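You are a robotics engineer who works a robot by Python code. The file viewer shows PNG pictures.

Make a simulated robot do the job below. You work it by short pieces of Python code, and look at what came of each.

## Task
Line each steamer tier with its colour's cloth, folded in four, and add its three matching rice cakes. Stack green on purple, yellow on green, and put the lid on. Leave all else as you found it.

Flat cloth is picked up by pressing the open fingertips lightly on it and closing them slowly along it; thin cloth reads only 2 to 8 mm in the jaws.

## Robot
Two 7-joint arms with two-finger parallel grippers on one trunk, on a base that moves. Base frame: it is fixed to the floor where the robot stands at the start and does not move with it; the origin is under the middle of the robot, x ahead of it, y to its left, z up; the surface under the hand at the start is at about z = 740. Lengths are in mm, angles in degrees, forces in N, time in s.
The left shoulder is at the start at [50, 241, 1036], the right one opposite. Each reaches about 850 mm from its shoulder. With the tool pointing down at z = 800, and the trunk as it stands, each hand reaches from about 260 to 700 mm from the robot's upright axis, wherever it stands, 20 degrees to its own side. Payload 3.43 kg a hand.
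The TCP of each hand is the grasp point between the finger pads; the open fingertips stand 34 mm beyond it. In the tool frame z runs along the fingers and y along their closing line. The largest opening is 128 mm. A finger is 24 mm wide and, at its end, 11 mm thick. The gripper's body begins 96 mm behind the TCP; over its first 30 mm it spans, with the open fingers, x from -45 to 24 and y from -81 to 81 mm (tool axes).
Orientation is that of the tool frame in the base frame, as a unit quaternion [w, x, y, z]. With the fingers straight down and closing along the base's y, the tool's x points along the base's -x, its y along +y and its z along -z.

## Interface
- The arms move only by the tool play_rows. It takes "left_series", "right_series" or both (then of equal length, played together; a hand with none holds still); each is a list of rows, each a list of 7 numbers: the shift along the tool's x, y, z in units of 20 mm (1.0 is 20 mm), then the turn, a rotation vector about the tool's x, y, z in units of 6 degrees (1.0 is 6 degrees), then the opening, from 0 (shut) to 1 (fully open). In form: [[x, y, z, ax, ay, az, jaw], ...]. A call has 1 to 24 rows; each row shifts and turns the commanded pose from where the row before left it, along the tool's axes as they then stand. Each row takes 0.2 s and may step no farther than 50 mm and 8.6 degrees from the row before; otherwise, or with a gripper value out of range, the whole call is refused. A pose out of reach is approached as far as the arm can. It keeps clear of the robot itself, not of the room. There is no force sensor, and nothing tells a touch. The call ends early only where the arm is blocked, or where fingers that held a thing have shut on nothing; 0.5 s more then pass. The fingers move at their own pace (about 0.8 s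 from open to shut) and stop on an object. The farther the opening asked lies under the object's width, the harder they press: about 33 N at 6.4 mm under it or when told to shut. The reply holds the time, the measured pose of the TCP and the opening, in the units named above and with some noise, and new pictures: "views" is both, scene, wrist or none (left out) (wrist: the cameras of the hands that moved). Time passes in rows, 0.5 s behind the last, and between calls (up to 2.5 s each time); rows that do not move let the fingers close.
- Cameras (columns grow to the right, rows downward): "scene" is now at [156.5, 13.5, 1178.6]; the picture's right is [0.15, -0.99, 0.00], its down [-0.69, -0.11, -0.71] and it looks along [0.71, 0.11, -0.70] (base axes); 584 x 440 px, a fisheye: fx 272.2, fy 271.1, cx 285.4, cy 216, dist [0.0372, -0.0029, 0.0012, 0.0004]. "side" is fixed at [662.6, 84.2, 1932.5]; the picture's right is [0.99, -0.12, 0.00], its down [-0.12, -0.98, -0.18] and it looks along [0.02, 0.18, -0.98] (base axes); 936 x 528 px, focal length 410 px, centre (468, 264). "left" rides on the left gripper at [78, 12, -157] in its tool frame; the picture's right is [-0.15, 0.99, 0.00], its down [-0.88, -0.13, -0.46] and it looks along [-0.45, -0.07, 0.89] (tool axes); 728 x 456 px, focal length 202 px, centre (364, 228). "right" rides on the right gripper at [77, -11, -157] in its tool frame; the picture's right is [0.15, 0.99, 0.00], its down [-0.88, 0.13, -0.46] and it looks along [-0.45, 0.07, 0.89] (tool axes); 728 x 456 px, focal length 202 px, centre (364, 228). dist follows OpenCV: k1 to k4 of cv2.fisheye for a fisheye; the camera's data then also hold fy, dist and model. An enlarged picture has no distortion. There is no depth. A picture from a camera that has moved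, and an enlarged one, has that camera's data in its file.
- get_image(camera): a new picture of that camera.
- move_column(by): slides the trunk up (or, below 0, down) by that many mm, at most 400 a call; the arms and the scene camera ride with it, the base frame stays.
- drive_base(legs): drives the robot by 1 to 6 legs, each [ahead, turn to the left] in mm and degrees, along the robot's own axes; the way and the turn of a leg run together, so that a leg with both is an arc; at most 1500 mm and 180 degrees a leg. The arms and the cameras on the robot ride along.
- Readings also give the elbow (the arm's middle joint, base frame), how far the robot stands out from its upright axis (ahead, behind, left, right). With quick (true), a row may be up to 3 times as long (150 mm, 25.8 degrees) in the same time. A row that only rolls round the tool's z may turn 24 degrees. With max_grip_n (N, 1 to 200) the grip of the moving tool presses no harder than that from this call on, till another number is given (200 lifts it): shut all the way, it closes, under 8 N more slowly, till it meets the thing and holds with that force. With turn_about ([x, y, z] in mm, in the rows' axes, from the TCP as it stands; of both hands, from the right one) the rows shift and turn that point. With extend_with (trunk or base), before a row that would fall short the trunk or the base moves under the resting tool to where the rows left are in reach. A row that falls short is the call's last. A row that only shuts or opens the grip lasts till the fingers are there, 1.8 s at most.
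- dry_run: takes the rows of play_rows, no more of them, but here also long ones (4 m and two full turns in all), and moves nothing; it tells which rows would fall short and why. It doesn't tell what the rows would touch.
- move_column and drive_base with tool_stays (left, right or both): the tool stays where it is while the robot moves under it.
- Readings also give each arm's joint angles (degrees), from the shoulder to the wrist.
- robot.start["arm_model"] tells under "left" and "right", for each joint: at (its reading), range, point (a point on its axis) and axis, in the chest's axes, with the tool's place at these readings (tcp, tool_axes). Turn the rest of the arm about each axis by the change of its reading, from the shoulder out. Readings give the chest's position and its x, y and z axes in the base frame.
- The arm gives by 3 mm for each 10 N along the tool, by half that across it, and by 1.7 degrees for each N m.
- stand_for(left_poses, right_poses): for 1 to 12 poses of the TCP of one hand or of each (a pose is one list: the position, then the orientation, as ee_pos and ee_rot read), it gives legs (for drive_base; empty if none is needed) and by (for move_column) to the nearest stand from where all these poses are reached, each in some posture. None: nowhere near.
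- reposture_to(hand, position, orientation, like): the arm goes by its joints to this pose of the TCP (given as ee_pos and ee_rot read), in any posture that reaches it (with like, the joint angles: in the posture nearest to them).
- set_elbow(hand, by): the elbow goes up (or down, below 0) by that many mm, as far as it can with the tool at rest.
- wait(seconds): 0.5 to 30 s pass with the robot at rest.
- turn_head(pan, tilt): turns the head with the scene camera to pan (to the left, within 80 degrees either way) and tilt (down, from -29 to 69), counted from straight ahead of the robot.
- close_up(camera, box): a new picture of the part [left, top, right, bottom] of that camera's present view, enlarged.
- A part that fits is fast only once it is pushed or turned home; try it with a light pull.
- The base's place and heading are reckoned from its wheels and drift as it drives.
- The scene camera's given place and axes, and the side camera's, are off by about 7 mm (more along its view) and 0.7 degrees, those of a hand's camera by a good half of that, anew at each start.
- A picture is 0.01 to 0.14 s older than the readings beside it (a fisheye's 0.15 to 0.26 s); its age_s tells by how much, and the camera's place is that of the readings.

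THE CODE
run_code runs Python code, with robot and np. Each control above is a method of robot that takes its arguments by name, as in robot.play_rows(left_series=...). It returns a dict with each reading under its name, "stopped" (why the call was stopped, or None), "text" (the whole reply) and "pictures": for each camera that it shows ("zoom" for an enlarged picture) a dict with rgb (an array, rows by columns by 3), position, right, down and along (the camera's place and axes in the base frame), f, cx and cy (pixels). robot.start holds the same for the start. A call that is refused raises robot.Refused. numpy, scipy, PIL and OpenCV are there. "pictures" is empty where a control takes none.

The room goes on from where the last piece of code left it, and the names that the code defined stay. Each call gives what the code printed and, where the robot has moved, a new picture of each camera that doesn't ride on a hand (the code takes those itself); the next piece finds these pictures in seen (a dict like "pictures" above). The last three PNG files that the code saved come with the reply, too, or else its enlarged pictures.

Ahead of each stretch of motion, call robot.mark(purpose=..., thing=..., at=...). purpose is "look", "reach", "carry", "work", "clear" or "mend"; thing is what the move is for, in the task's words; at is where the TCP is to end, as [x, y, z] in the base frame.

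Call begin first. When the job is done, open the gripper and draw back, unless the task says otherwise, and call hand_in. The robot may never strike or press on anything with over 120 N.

Request:
begin()

```text
The code runs in /workdir/runs/start0.
time_s: 0.0
left_ee_pos: [369.9, 238.7, 1001.8]
left_ee_rot: [0.0, 0.0, 1.0, 0.0]
left_grip_width: 128.0
left_joint angles: [107.5, 52.5, -71.7, 111.0, -66.6, 115.2, -114.3]
left_elbow: [243.0, 475.0, 1103.0]
right_ee_pos: [426.6, -107.6, 910.4]
right_ee_rot: [0.0, -0.003, 1.0, 0.0]
right_grip_width: 128.0
right_joint angles: [91.7, 29.1, -71.7, 102.1, -84.3, 108.4, -106.1]
right_elbow: [330.0, -375.0, 1050.0]
trunk travel left (down, up): [-207.0, 194.0]
robot x, y, heading: [-4.2, -2.6, 0.1]
stands out: [470.0, 280.0, 540.0, 440.0]
chest position: [0.0, 0.0, 1035.7]
chest axes: [[1.0, 0.0, 0.0], [0.0, 1.0, 0.0], [0.0, 0.0, 1.0]]
head pan, tilt: [8.9, 44.4]
at 0 s; pictures: scene, side
```

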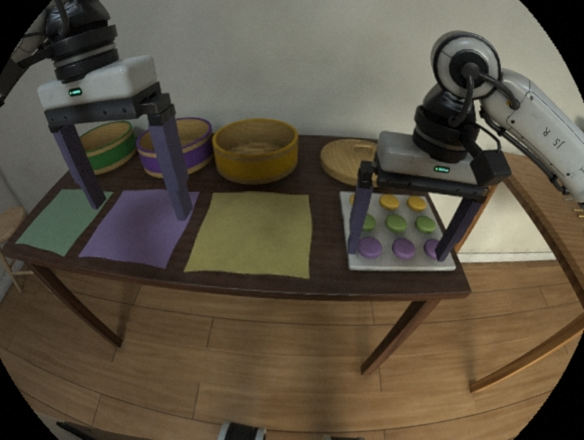

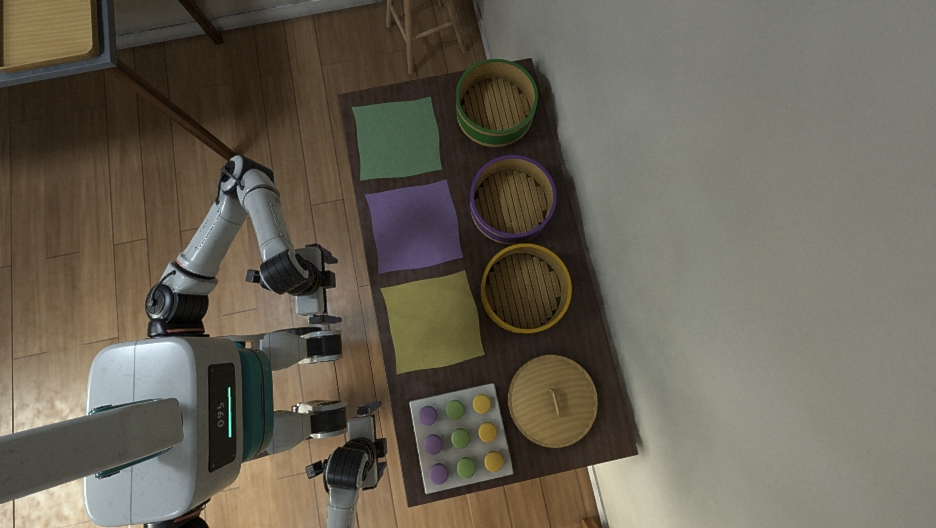

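```python
import numpy as np, json
from PIL import Image
print(robot.start.keys())
for k,v in robot.start.items():
    if k not in('pictures','text'): print(k, v)
for k,v in robot.start['pictures'].items():
    print(k,{a:(b if a!='rgb' else b.shape) for a,b in v.items()})
r=robot.close_up(camera='side',box=[320,40,660,280]); 
print(r['text']); print({a:(b if a!='rgb' else b.shape) for a,b in r['pictures']['zoom'].items()})
z1=r['pictures']['zoom']
Image.fromarray(z1['rgb']).save('z1.png')
r=robot.close_up(camera='side',box=[340,230,680,510]); z2=r['pictures']['zoom']
Image.fromarray(z2['rgb']).save('z2.png')
```

```text
dict_keys(['stopped', 'text', 'time_s', 'left_ee_pos', 'left_ee_rot', 'left_grip_width', 'left_joint angles', 'left_elbow', 'right_ee_pos', 'right_ee_rot', 'right_grip_width', 'right_joint angles', 'right_elbow', 'trunk travel left (down, up)', 'robot x, y, heading', 'stands out', 'chest position', 'chest axes', 'head pan, tilt', 'pictures', 'arm_model'])
stopped None
time_s 0.0
left_ee_pos [369.9, 238.7, 1001.8]
left_ee_rot [0.0, 0.0, 1.0, 0.0]
left_grip_width 128.0
left_joint angles [107.5, 52.5, -71.7, 111.0, -66.6, 115.2, -114.3]
left_elbow [243.0, 475.0, 1103.0]
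right_ee_pos [426.6, -107.6, 910.4]
right_ee_rot [0.0, -0.003, 1.0, 0.0]
right_grip_width 128.0
right_joint angles [91.7, 29.1, -71.7, 102.1, -84.3, 108.4, -106.1]
right_elbow [330.0, -375.0, 1050.0]
trunk travel left (down, up) [-207.0, 194.0]
robot x, y, heading [-4.2, -2.6, 0.1]
stands out [470.0, 280.0, 540.0, 440.0]
chest position [0.0, 0.0, 1035.7]
chest axes [[1.0, 0.0, 0.0], [0.0, 1.0, 0.0], [0.0, 0.0, 1.0]]
head pan, tilt [8.9, 44.4]
arm_model {'left': {'at': [107.55, 52.47, -71.74, 111.04, -66.56, 115.15, -114.34], 'range': [[-66.0, 170.0], [-23.0, 147.0], [-147.0, 147.0], [2.0, 144.0], [-164.0, 164.0], [-115.0, 115.0], [-172.0, 172.0]], 'point': [[50.0, 176.8, 0.0], [50.0, 241.2, 0.0], [104.0, 314.9, 17.1], [242.5, 475.4, 67.4], [293.7, 406.9, 115.4], [369.9, 238.7, 202.1], [369.9, 238.7, 147.1]], 'axis': [[0.0, -1.0, 0.0], [-0.3015, 0.0, 0.9535], [-0.5808, -0.7931, -0.1836], [0.5233, -0.1909, -0.8305], [-0.3735, 0.8246, -0.4249], [0.9109, 0.4126, 0.0001], [0.0, -0.0002, 1.0]], 'slides': [False, False, False, False, False, False, False], 'tcp': [369.9, 238.7, -33.9], 'tool_axes': [[-1.0, -0.0005, 0.0], [-0.0005, 1.0, 0.0002], [0.0, 0.0002, -1.0]]}, 'right': {'at': [91.68, 29.11, -71.71, 102.08, -84.33, 108.35, -106.14], 'range': [[-66.0, 170.0], [-23.0, 147.0], [-147.0, 147.0], [2.0, 144.0], [-164.0, 164.0], [-115.0, 115.0], [-172.0, 172.0]], 'point': [[50.0, -176.7, 0.0], [50.0, -241.1, 0.0], [131.2, -286.4, 2.4], [329.8, -375.4, 14.5], [373.7, -293.8, 46.5], [426.7, -107.5, 110.7], [426.7, -107.5, 55.7]], 'axis': [[0.0, -1.0, 0.0], [0.0292, 0.0, -0.9996], [0.8733, -0.4865, 0.0256], [-0.1803, -0.2742, 0.9446], [0.2598, 0.913, 0.3146], [-0.9618, 0.2736, 0.0003], [-0.0004, -0.0002, -1.0]], 'slides': [False, False, False, False, False, False, False], 'tcp': [426.6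, -107.6, -125.3], 'tool_axes': [[-1.0, -0.0046, 0.0004], [-0.0046, 1.0, -0.0002], [-0.0004, -0.0002, -1.0]]}}
scene {'position': array([ 156.5,   13.5, 1178.6]), 'right': array([ 0.1548, -0.9879,  0.    ]), 'down': array([-0.6916, -0.1084, -0.7141]), 'along': array([ 0.7055,  0.1106, -0.7   ]), 'f': 272.2, 'cx': 285.4, 'cy': 216.0, 'fy': 271.1, 'dist': array([ 0.0372, -0.0029,  0.0012,  0.0004]), 'model': 'fisheye', 'age_s': 0.191, 'rgb': (440, 584, 3)}
right {'position': array([ 348.9, -119.2, 1066.7]), 'right': array([-1.507e-01,  9.885e-01,  7.000e-04]), 'down': array([0.881 , 0.134 , 0.4539]), 'along': array([ 0.4486,  0.069 , -0.8911]), 'f': 201.9, 'cx': 364.0, 'cy': 228.0, 'age_s': 0.033, 'rgb': (456, 728, 3)}
left {'position': array([ 292.8,  249.1, 1159.9]), 'right': array([1.462e-01, 9.893e-01, 7.000e-04]), 'down': array([ 0.8813, -0.1305,  0.4541]), 'along': array([ 0.4493, -0.0658, -0.8909]), 'f': 201.9, 'cx': 364.0, 'cy': 228.0, 'age_s': 0.023, 'rgb': (456, 728, 3)}
side {'position': array([ 662.6,   84.2, 1932.5]), 'right': array([ 0.9929, -0.1193,  0.    ]), 'down': array([-0.1174, -0.9766, -0.1801]), 'along': array([ 0.0215,  0.1789, -0.9836]), 'f': 410.1, 'cx': 468.0, 'cy': 264.0, 'age_s': 0.071, 'rgb': (528, 936, 3)}
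2.20 times; it has an f, cx and cy of its own
{'position': array([ 662.6,   84.2, 1932.5]), 'right': array([ 0.9929, -0.1193,  0.    ]), 'down': array([-0.1174, -0.9766, -0.1801]), 'along': array([ 0.0215,  0.1789, -0.9836]), 'f': 902.3, 'cx': 419.6, 'cy': 492.8, 'age_s': 0.071, 'rgb': (528, 936, 3)}
at 0 s; pictures: z1.png, z2.png
```

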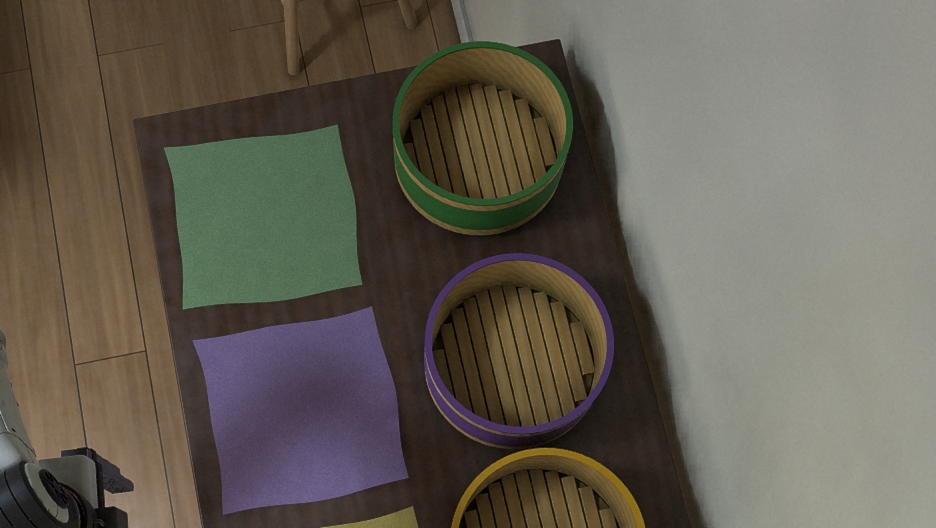

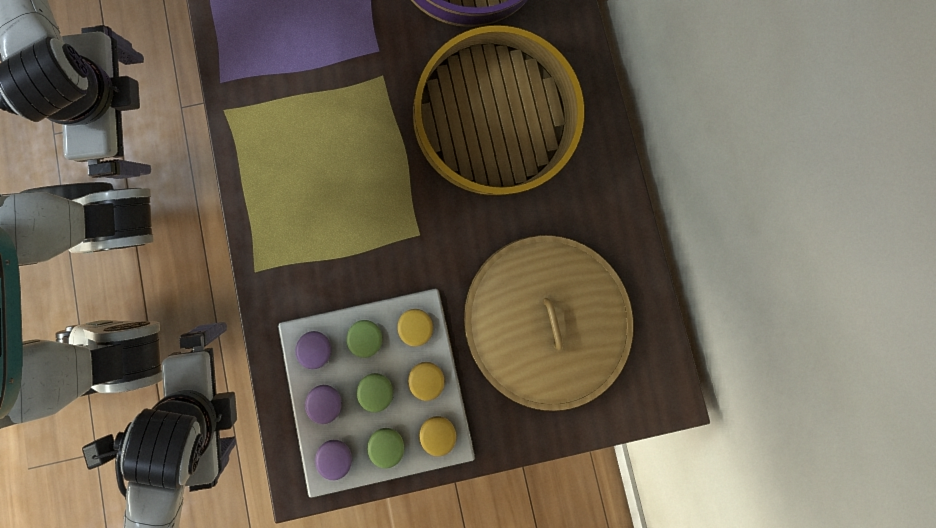

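```python
import cv2
from scipy.spatial.transform import Rotation as Rot
def ray(p,u,v):
    if p.get('model')=='fisheye':
        K=np.array([[p['f'],0,p['cx']],[0,p['fy'],p['cy']],[0,0,1.]])
        x,y=cv2.fisheye.undistortPoints(np.array([[[u,v]]],float),K,np.array(p['dist'],float))[0,0]
    else:
        x=(u-p['cx'])/p['f']; y=(v-p['cy'])/p['f']
    d=np.array(p['along'])+x*np.array(p['right'])+y*np.array(p['down'])
    return np.array(p['position'],float),d/np.linalg.norm(d)
def onz(p,u,v,z):
    o,d=ray(p,u,v); return o+d*(z-o[2])/d[2]
def proj(p,P):
    P=np.atleast_2d(np.array(P,float))-np.array(p['position'])
    c=np.stack([P@np.array(p['right']),P@np.array(p['down']),P@np.array(p['along'])],1)
    if p.get('model')=='fisheye':
        K=np.array([[p['f'],0,p['cx']],[0,p['fy'],p['cy']],[0,0,1.]])
        uv=cv2.fisheye.projectPoints(c.reshape(-1,1,3),np.zeros(3),np.zeros(3),K,np.array(p['dist'],float))[0].reshape(-1,2)
    else:
        uv=np.stack([p['cx']+p['f']*c[:,0]/c[:,2],p['cy']+p['f']*c[:,1]/c[:,2]],1)
    return uv
def tri(obs):
    A=np.zeros((3,3));b=np.zeros(3)
    for p,u,v in obs:
        o,d=ray(p,u,v);M=np.eye(3)-np.outer(d,d);A+=M;b+=M@o
    X=np.linalg.solve(A,b)
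    return X,[np.linalg.norm(np.cross(X-ray(p,u,v)[0],ray(p,u,v)[1])) for p,u,v in obs]
def save(p,n,s=1):
    im=Image.fromarray(p['rgb'] if isinstance(p,dict) else p)
    if s!=1: im=im.resize((int(im.width*s),int(im.height*s)),Image.LANCZOS)
    im.save(n)
np.set_printoptions(precision=1,suppress=True)
S0=robot.start['pictures']
save(S0['left'],'l.png',1.5);save(S0['right'],'r.png',1.5);save(S0['scene'],'s.png',2)
for n,pts in dict(green=[(164,148),(338,125),(363,285),(183,309)],purple=[(193,340),(372,307),(408,478),(223,514)],table=[(134,120),(560,40)]).items():
    print(n,[onz(z1,*q,740) for q in pts])
for n,pts in dict(yellow=[(224,110),(383,76),(420,236),(254,271)],tray=[(279,323),(438,289),(474,460),(309,497)],table=[(276,522),(709,423)]).items():
    print(n,[onz(z2,*q,740) for q in pts])
```

```text
green [array([382.5, 848. , 740. ]), array([635.8, 854.3, 740. ]), array([645.2, 604.8, 740. ]), array([391.9, 599.4, 740. ])]
purple [array([402.4, 552.4, 740. ]), array([654.2, 570.9, 740. ]), array([675.6, 323.1, 740. ]), array([424.1, 303.8, 740. ])]
table [array([342.2, 897.6, 740. ]), array([976.2, 952.6, 740. ])]
yellow [array([426.3, 259.7, 740. ]), array([677.4, 283.4, 740. ]), array([703.9,  34.1, 740. ]), array([451.1,  13. , 740. ])]
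tray [array([481.2, -65.5, 740. ]), array([720.8, -45.5, 740. ]), array([ 741.1, -286.2,  740. ]), array([ 501.3, -306.7,  740. ])]
table [array([ 451.7, -333.5,  740. ]), array([1085.1, -277.5,  740. ])]
at 0 s; pictures: l.png, r.png, s.png
```

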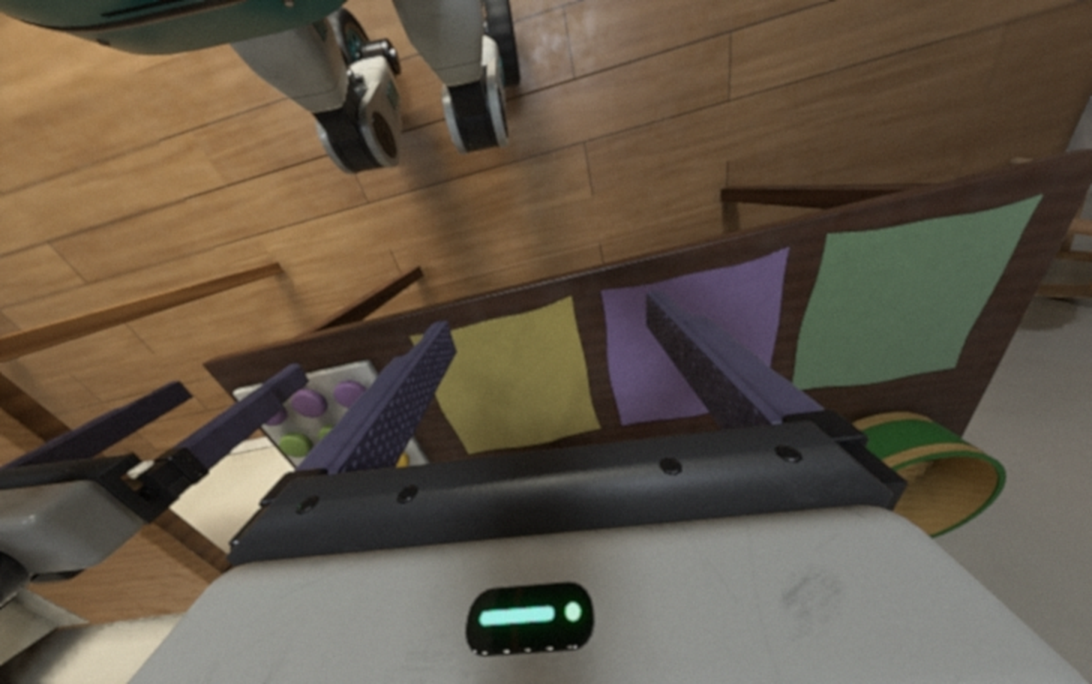

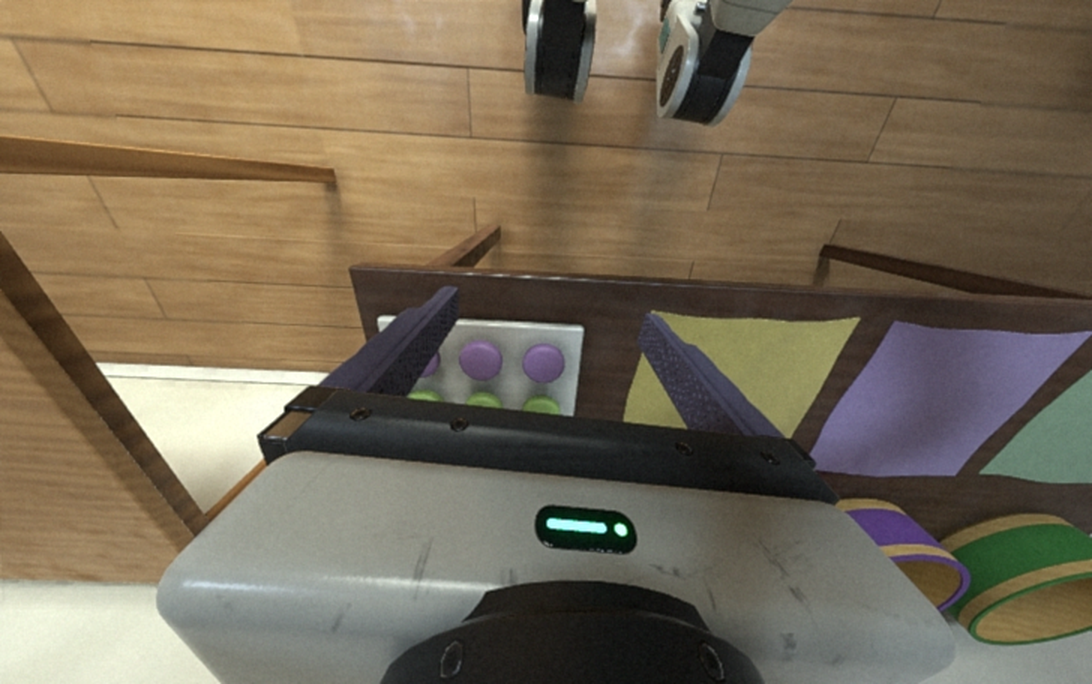

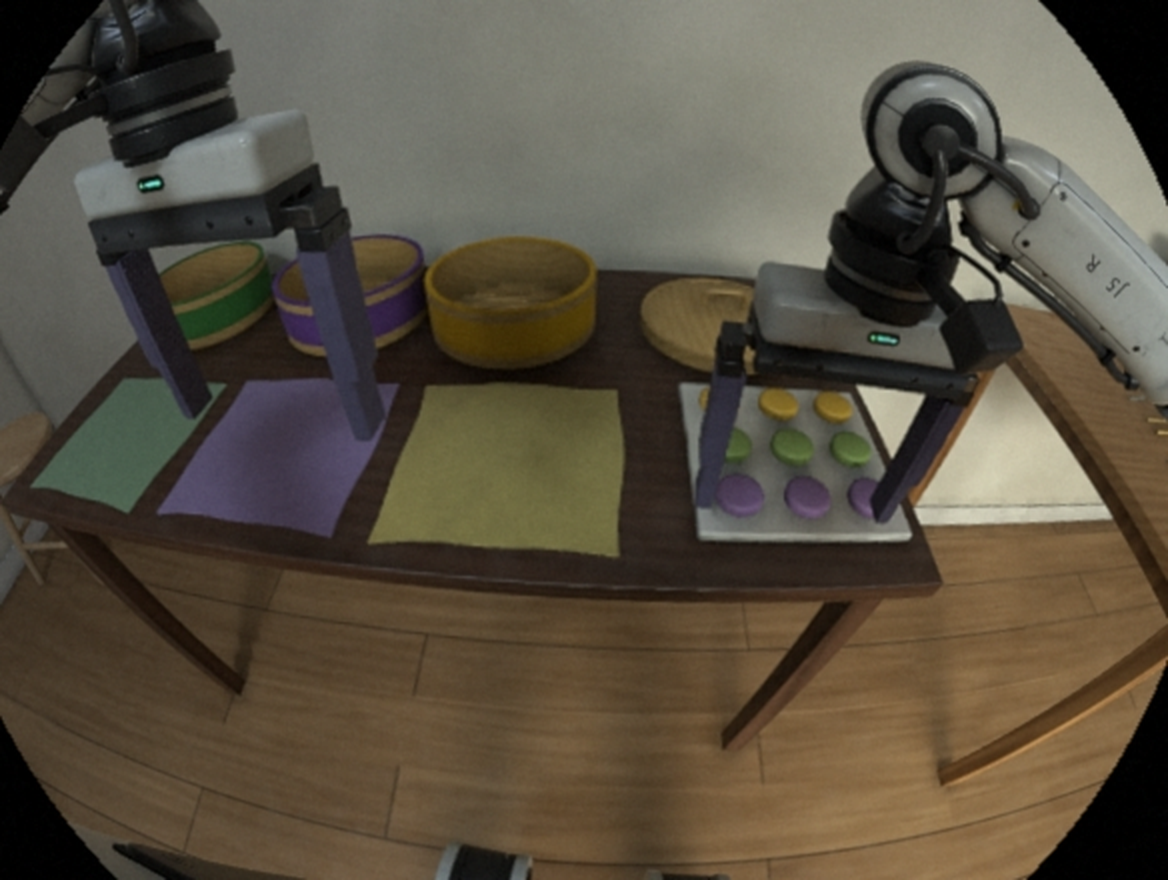

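```python
def cu(cam,box,name=None):
    r=robot.close_up(camera=cam,box=[int(b) for b in box]); p=r['pictures']['zoom']
    if name: save(p,name)
    return p
sa=cu('scene',[170,100,340,290],'a.png')
sb=cu('scene',[310,120,480,300],'b.png')
sc=cu('scene',[0,100,220,290],'c.png')
for p in (sa,sb,sc): print({a:(b if a!='rgb' else b.shape) for a,b in p.items()})
```

```text
{'position': array([ 156.5,   13.5, 1178.6]), 'right': array([ 0.2, -1. ,  0. ]), 'down': array([-0.7, -0.1, -0.7]), 'along': array([ 0.7,  0.1, -0.7]), 'f': 752.8, 'cx': 390.1, 'cy': 361.3, 'age_s': 0.191, 'rgb': (584, 584, 3)}
{'position': array([ 156.5,   13.5, 1178.6]), 'right': array([ 0.2, -1. ,  0. ]), 'down': array([-0.7, -0.1, -0.7]), 'along': array([ 0.7,  0.1, -0.7]), 'f': 712.4, 'cx': -56.7, 'cy': 312.8, 'age_s': 0.191, 'rgb': (584, 584, 3)}
{'position': array([ 156.5,   13.5, 1178.6]), 'right': array([ 0.2, -1. ,  0. ]), 'down': array([-0.7, -0.1, -0.7]), 'along': array([ 0.7,  0.1, -0.7]), 'f': 385.8, 'cx': 678.2, 'cy': 347.0, 'age_s': 0.191, 'rgb': (584, 584, 3)}
at 0 s; pictures: a.png, b.png, c.png
```

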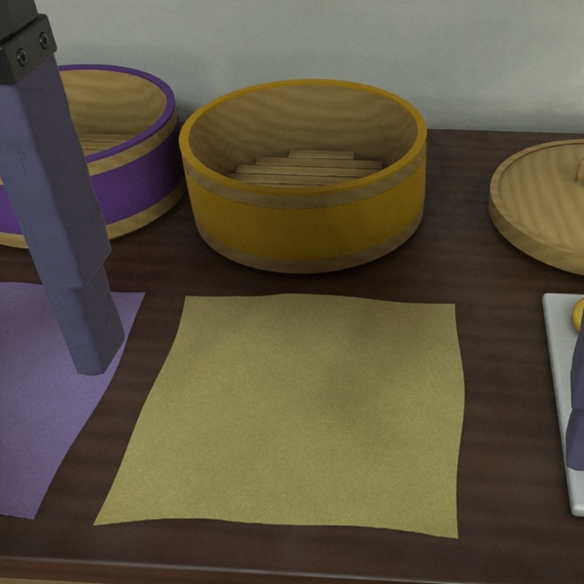

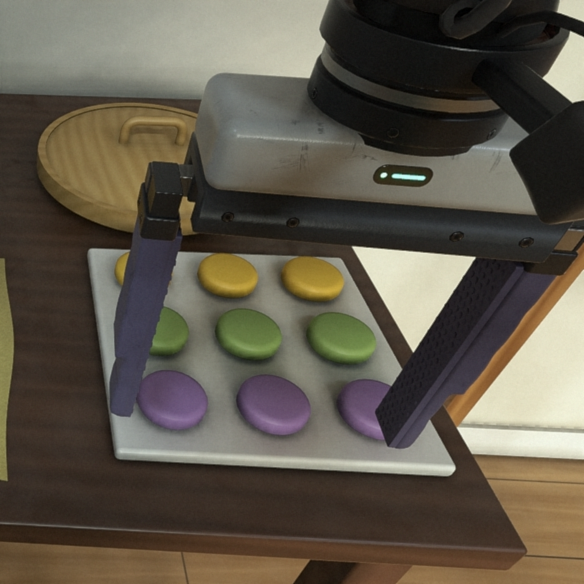

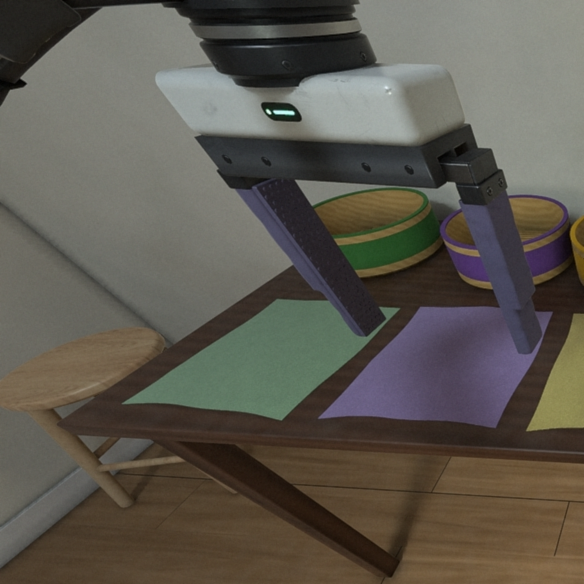

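```python
la=cu('left',[260,110,540,320],'a.png')
ra=cu('right',[220,160,600,330],'b.png')
lb=cu('left',[480,100,728,370],'c.png')
for p in (la,ra,lb): print({a:(b if a!='rgb' else b.shape) for a,b in p.items()})
```

```text
{'position': array([ 292.8,  249.1, 1159.9]), 'right': array([0.1, 1. , 0. ]), 'down': array([ 0.9, -0.1,  0.5]), 'along': array([ 0.4, -0.1, -0.9]), 'f': 438.4, 'cx': 285.8, 'cy': 256.2, 'age_s': 0.023, 'rgb': (456, 728, 3)}
{'position': array([ 348.9, -119.2, 1066.7]), 'right': array([-0.2,  1. ,  0. ]), 'down': array([0.9, 0.1, 0.5]), 'along': array([ 0.4,  0.1, -0.9]), 'f': 386.8, 'cx': 275.9, 'cy': 195.4, 'age_s': 0.033, 'rgb': (456, 728, 3)}
{'position': array([ 292.8,  249.1, 1159.9]), 'right': array([0.1, 1. , 0. ]), 'down': array([ 0.9, -0.1,  0.5]), 'along': array([ 0.4, -0.1, -0.9]), 'f': 341.0, 'cx': 113.2, 'cy': 216.2, 'age_s': 0.023, 'rgb': (456, 728, 3)}
at 0 s; pictures: a.png, b.png, c.png
```

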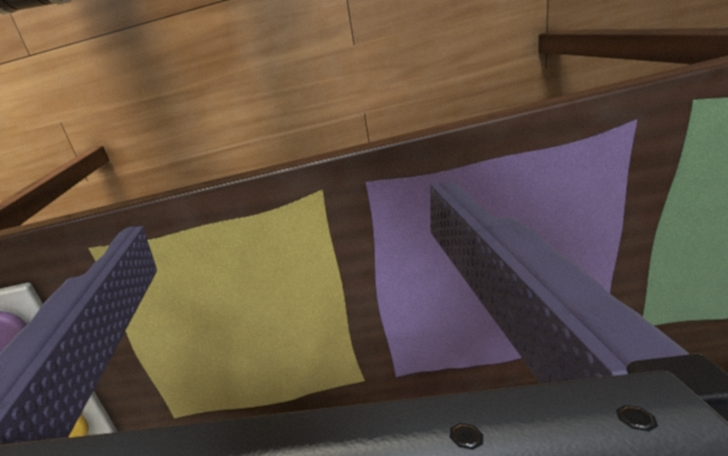

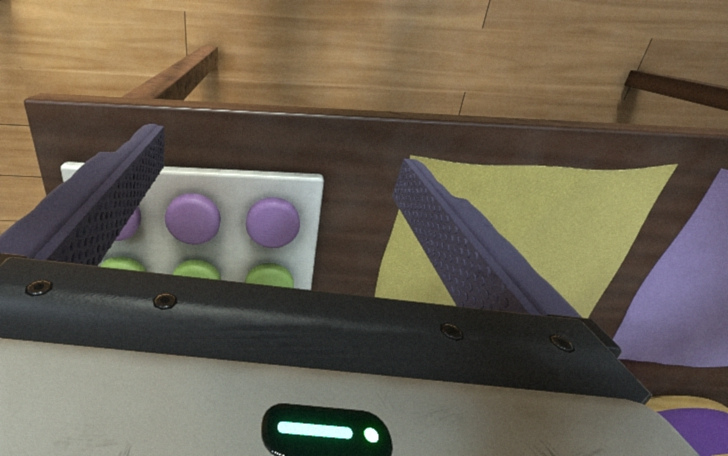

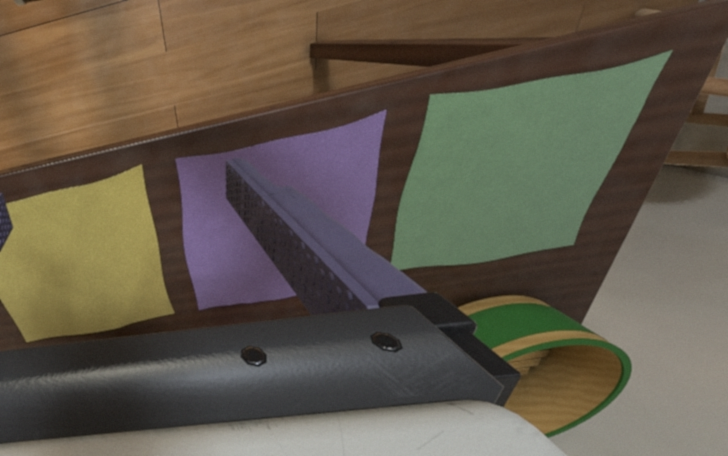

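```python
obs={
'gNL':[(z1,164,148),(sc,122,403),(lb,673,50)],
'gFL':[(z1,338,125),(sc,277,299),(lb,574,245)],
'gFR':[(z1,363,285),(sc,399,308),(lb,392,268)],
'gNR':[(z1,183,309),(sc,284,419),(lb,430,95)],
'pNL':[(z1,193,340),(sc,319,417),(la,637,120)],
'pFL':[(z1,372,307),(sc,421,307)],
'pFR':[(z1,408,478),(sa,145,293),(la,396,376)],
'pNR':[(z1,223,514),(sa,34,518),(la,366,182),(ra,721,169)],
'yNL':[(z2,224,110),(sa,94,525),(la,323,191),(ra,678,164)],
'yFL':[(z2,383,76),(sa,185,296),(la,364,381)],
'yFR':[(z2,420,236),(sa,455,304),(la,175,417)],
'yNR':[(z2,254,271),(sa,458,538),(la,89,248),(ra,410,156)],
}
for k,o in obs.items():
    X,e=tri(o); print(k,X,np.array(e), [onz(p,u,v,740)[:2] for p,u,v in o])
def Rq(q): return Rot.from_quat([q[1],q[2],q[3],q[0]]).as_matrix()
def tips(st,h):
    R=Rq(st[h+'_ee_rot']);P=np.array(st[h+'_ee_pos']);w=st[h+'_grip_width']/2
    return np.array([P+R@np.array([x,s*y,34]) for s in(1,-1) for x,y in((12,w),(-12,w),(-12,w+11),(12,w+11))])
def overlay(p,pts,name,s=2,col=(255,0,0),polys=None):
    im=cv2.resize(p['rgb'],None,fx=s,fy=s,interpolation=cv2.INTER_CUBIC)
    if pts is not None and len(pts):
        for u,v in proj(p,pts):
            if abs(u)<1e4 and abs(v)<1e4: cv2.circle(im,(int(round((u+.5)*s)),int(round((v+.5)*s))),2,col,-1)
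    for pl in polys or []:
        uv=((proj(p,pl)+.5)*s).round().astype(np.int32); cv2.polylines(im,[uv],True,col,1,cv2.LINE_AA)
    Image.fromarray(im).save(name)
T=np.vstack([tips(robot.start,'left'),tips(robot.start,'right')])
overlay(sb,T,'a.png');overlay(la,T,'b.png');overlay(ra,T,'c.png')
```

```text
gNL [379.9 855.4 736.5] [ 4.5 12.1 12.4] [array([382.5, 848. ]), array([364.9, 842.6]), array([391., 862.])]
gFL [634.1 862.  735. ] [ 4.1 14.3 14.3] [array([635.8, 854.3]), array([609. , 839.8]), array([648.4, 870.4])]
gFR [643.4 614.2 732.8] [ 6.  11.3 11.9] [array([645.2, 604.8]), array([620. , 597.9]), array([652. , 618.8])]
gNR [391.3 606.4 733.3] [ 3.9 10.1 12.1] [array([391.9, 599.4]), array([376.7, 592.4]), array([401.4, 608.3])]
pNL [401.7 559.3 733.8] [ 4.2 10.3 12.1] [array([402.4, 552.4]), array([387. , 547.9]), array([411.9, 561.5])]
pFL [652.  582.4 719.2] [3.4 3.4] [array([654.2, 570.9]), array([628.8, 560.3])]
pFR [676.7 327.2 735.1] [ 3.2 12.6 13.8] [array([675.6, 323.1]), array([652.2, 318.7]), array([690.9, 329.7])]
pNR [424.7 307.5 735.1] [ 3.2 11.3 11.1  2.8] [array([424.1, 303.8]), array([408.9, 300.5]), array([434.7, 308.7]), array([425.2, 305.4])]
yNL [426.6 263.8 735.3] [ 3.6 12.1 12.1  3.3] [array([426.3, 259.7]), array([409.9, 257.4]), array([437.7, 265.6]), array([426.6, 263.3])]
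yFL [678.5 287.6 735.3] [ 3.5 13.  14. ] [array([677.4, 283.4]), array([653.7, 281. ]), array([693.3, 289.6])]
yFR [706.7  36.8 733.4] [ 3.9 11.7 13.7] [array([703.9,  34.1]), array([680.6,  36.4]), array([719.1,  38.3])]
yNR [452.7  14.4 740.2] [ 2.  12.7 10.5  5.2] [array([451.1,  13. ]), array([438.1,  11.5]), array([464.2,  12.3]), array([455.8,  19.6])]
at 0 s; pictures: a.png, b.png, c.png
```

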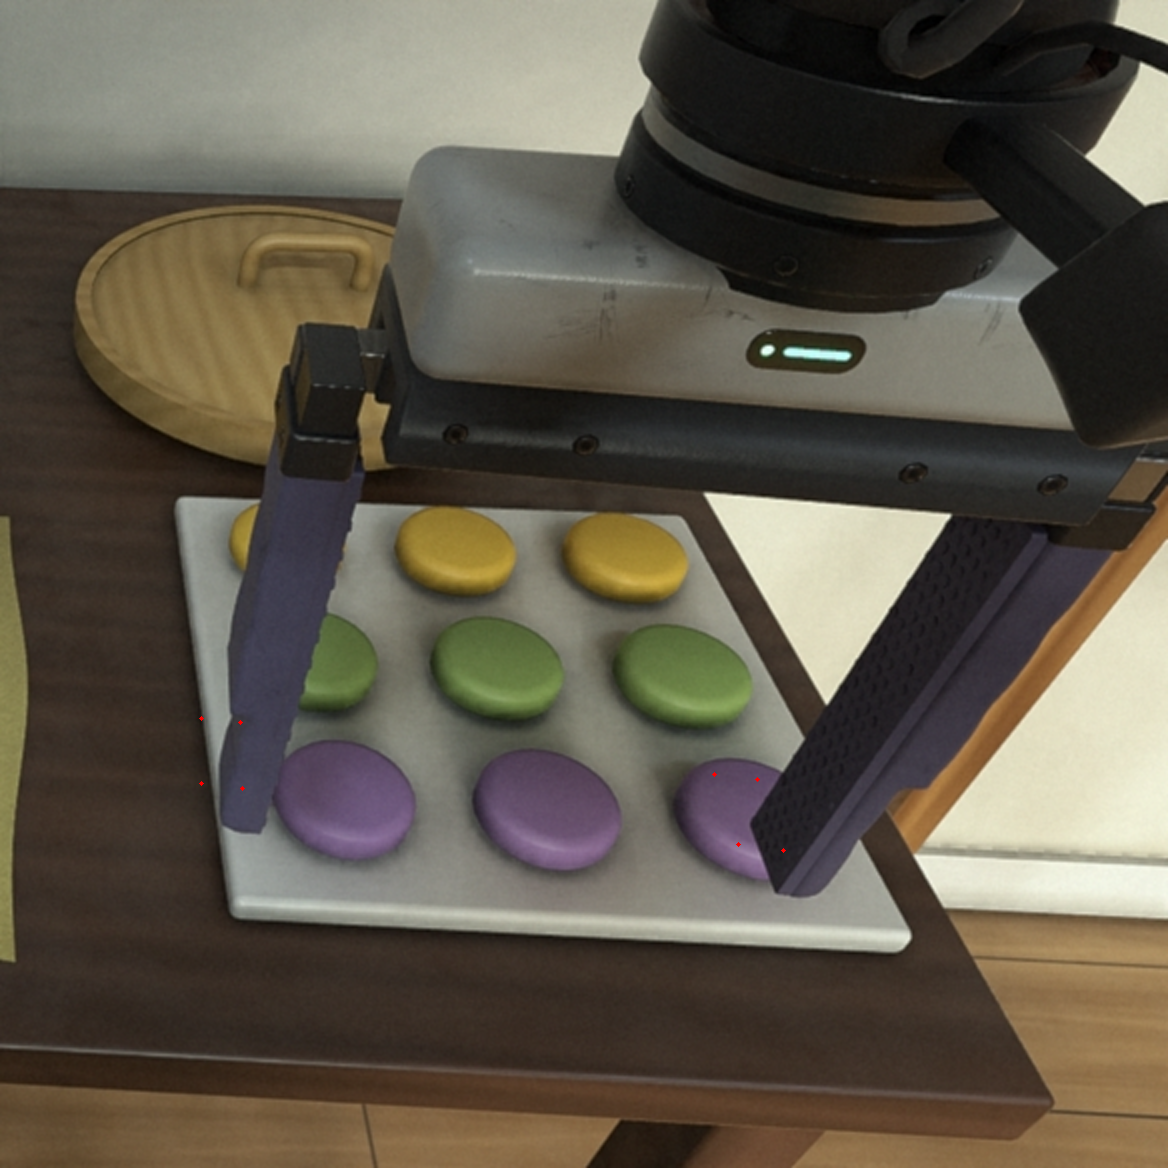

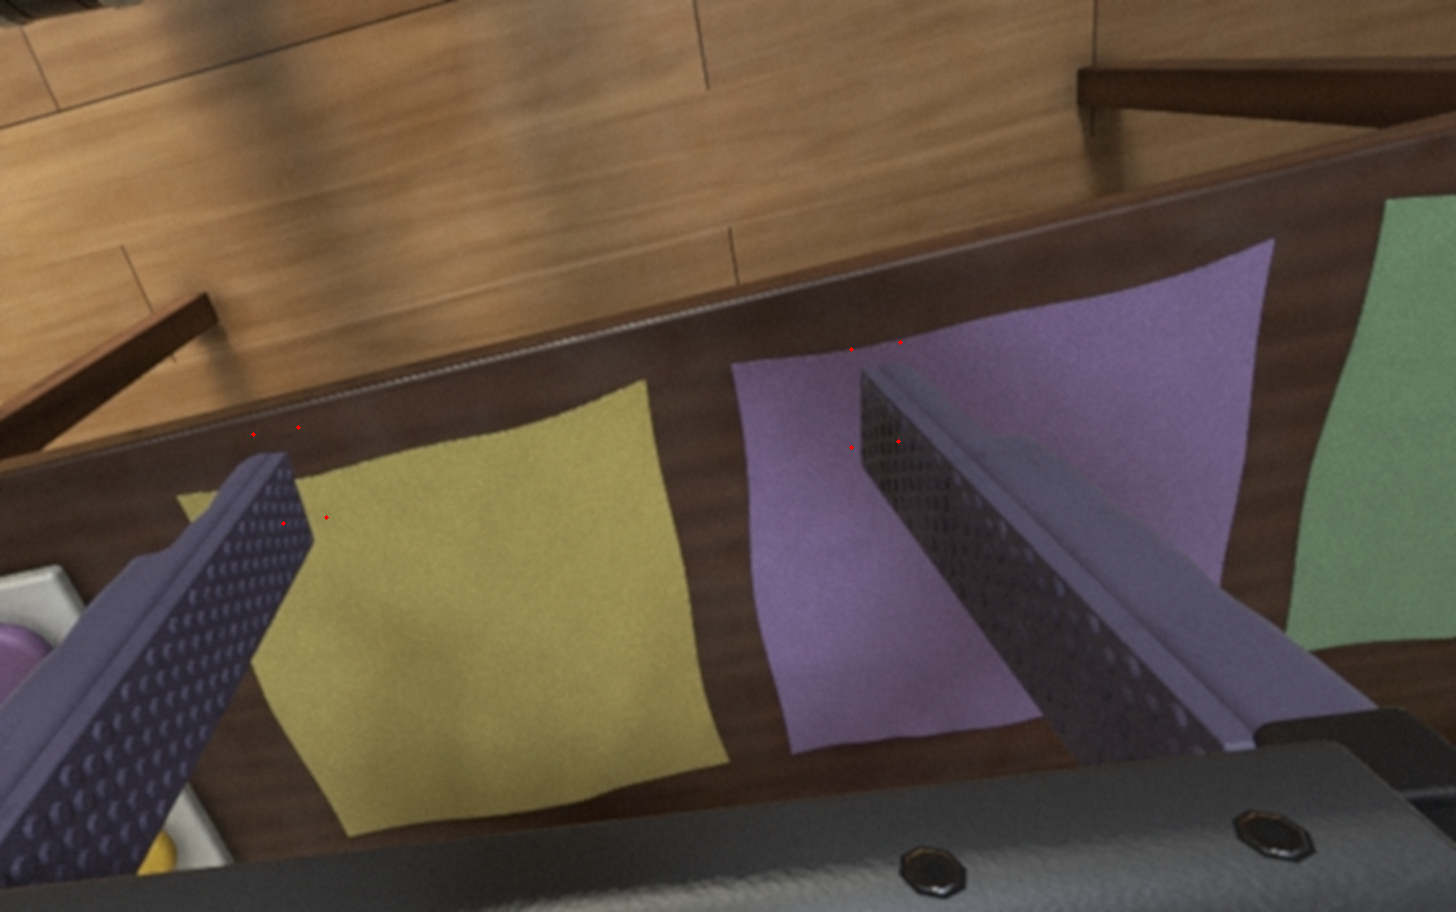

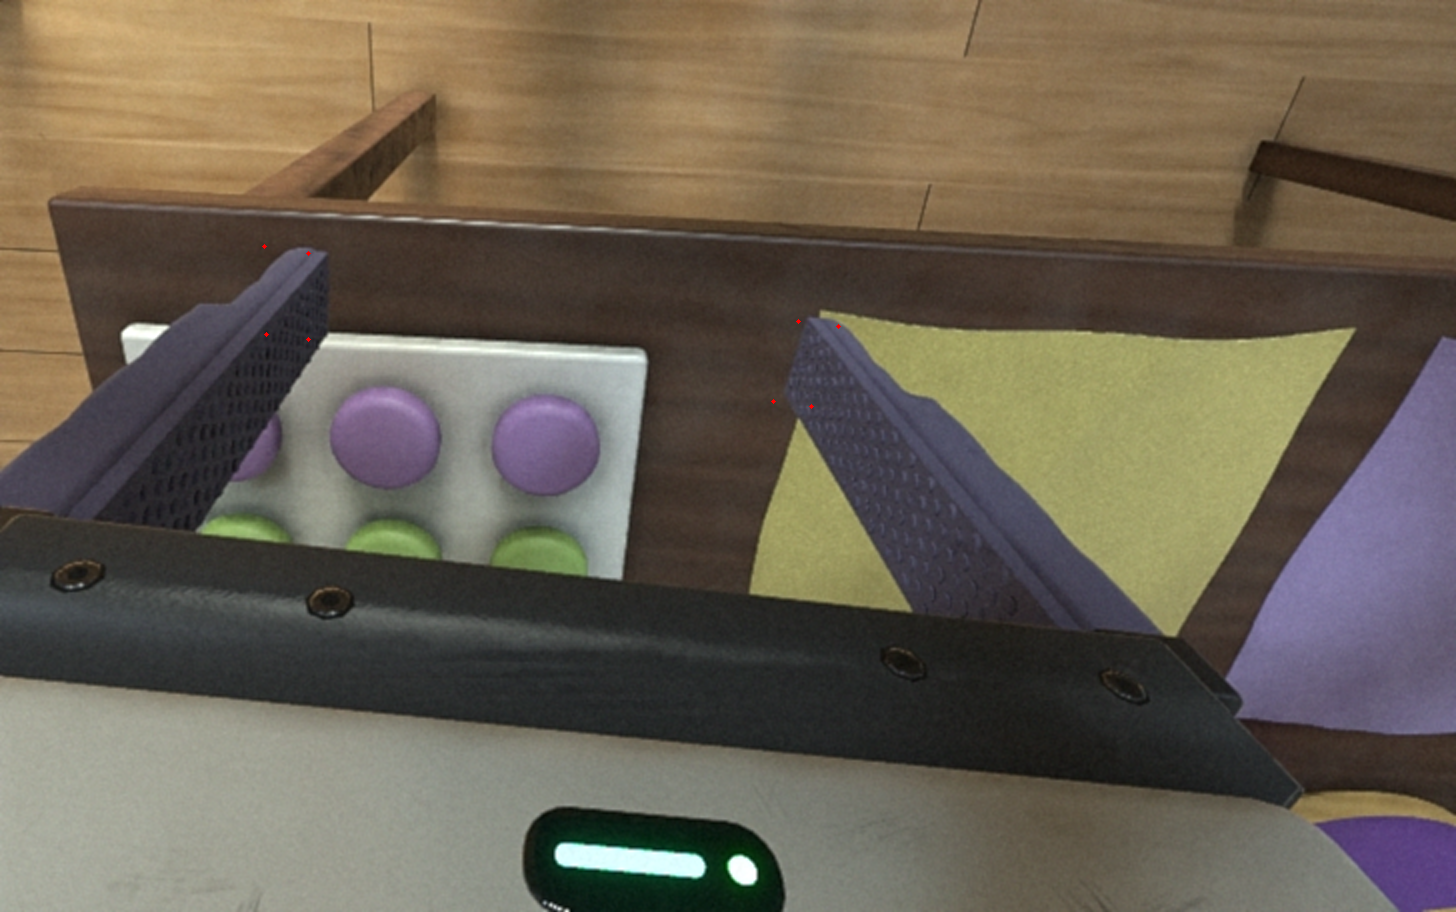

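```python
def box_at(cam_pic,P,half):
    u,v=proj(cam_pic,P)[0]; return [u-half,v-half,u+half,v+half]
def montage(ps,name,cols=2,size=None,grid=0):
    ims=[]
    for p in ps:
        im=(p['rgb'] if isinstance(p,dict) else p).copy()
        ims.append(im)
    h=max(i.shape[0] for i in ims);w=max(i.shape[1] for i in ims)
    rows=(len(ims)+cols-1)//cols
    M=np.zeros((rows*h,cols*w,3),np.uint8)
    for k,im in enumerate(ims): M[(k//cols)*h:(k//cols)*h+im.shape[0],(k%cols)*w:(k%cols)*w+im.shape[1]]=im
    Image.fromarray(M).save(name); print(name,'tile',w,h)
TL=tips(robot.start,'left');TR=tips(robot.start,'right')
st=[cu('scene',box_at(S0['scene'],t.mean(0),45)) for t in (TL[:4],TL[4:],TR[:4],TR[4:])]
montage(st,'a.png')
ht=[cu(c,box_at(S0[c],t.mean(0),38)) for c,t in (('left',TL[:4]),('left',TL[4:]),('right',TR[:4]),('right',TR[4:]))]
montage(ht,'b.png')
sd=[cu('side',[230,225,386,340]),cu('side',[290,385,446,500])]
montage(sd,'c.png',cols=1)
for p in st+ht: print(p['f'],p['cx'],p['cy'])
```

```text
a.png tile 584 584
b.png tile 728 456
c.png tile 936 528
1072.8 1176.2 401.7
1510.0 895.2 366.9
1631.8 -99.6 142.6
1249.5 -497.7 116.9
1211.3 -50.0 390.0
1211.3 754.0 282.0
1211.3 -26.0 276.0
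1211.3 784.0 384.0
at 0 s; pictures: a.png, b.png, c.png
```

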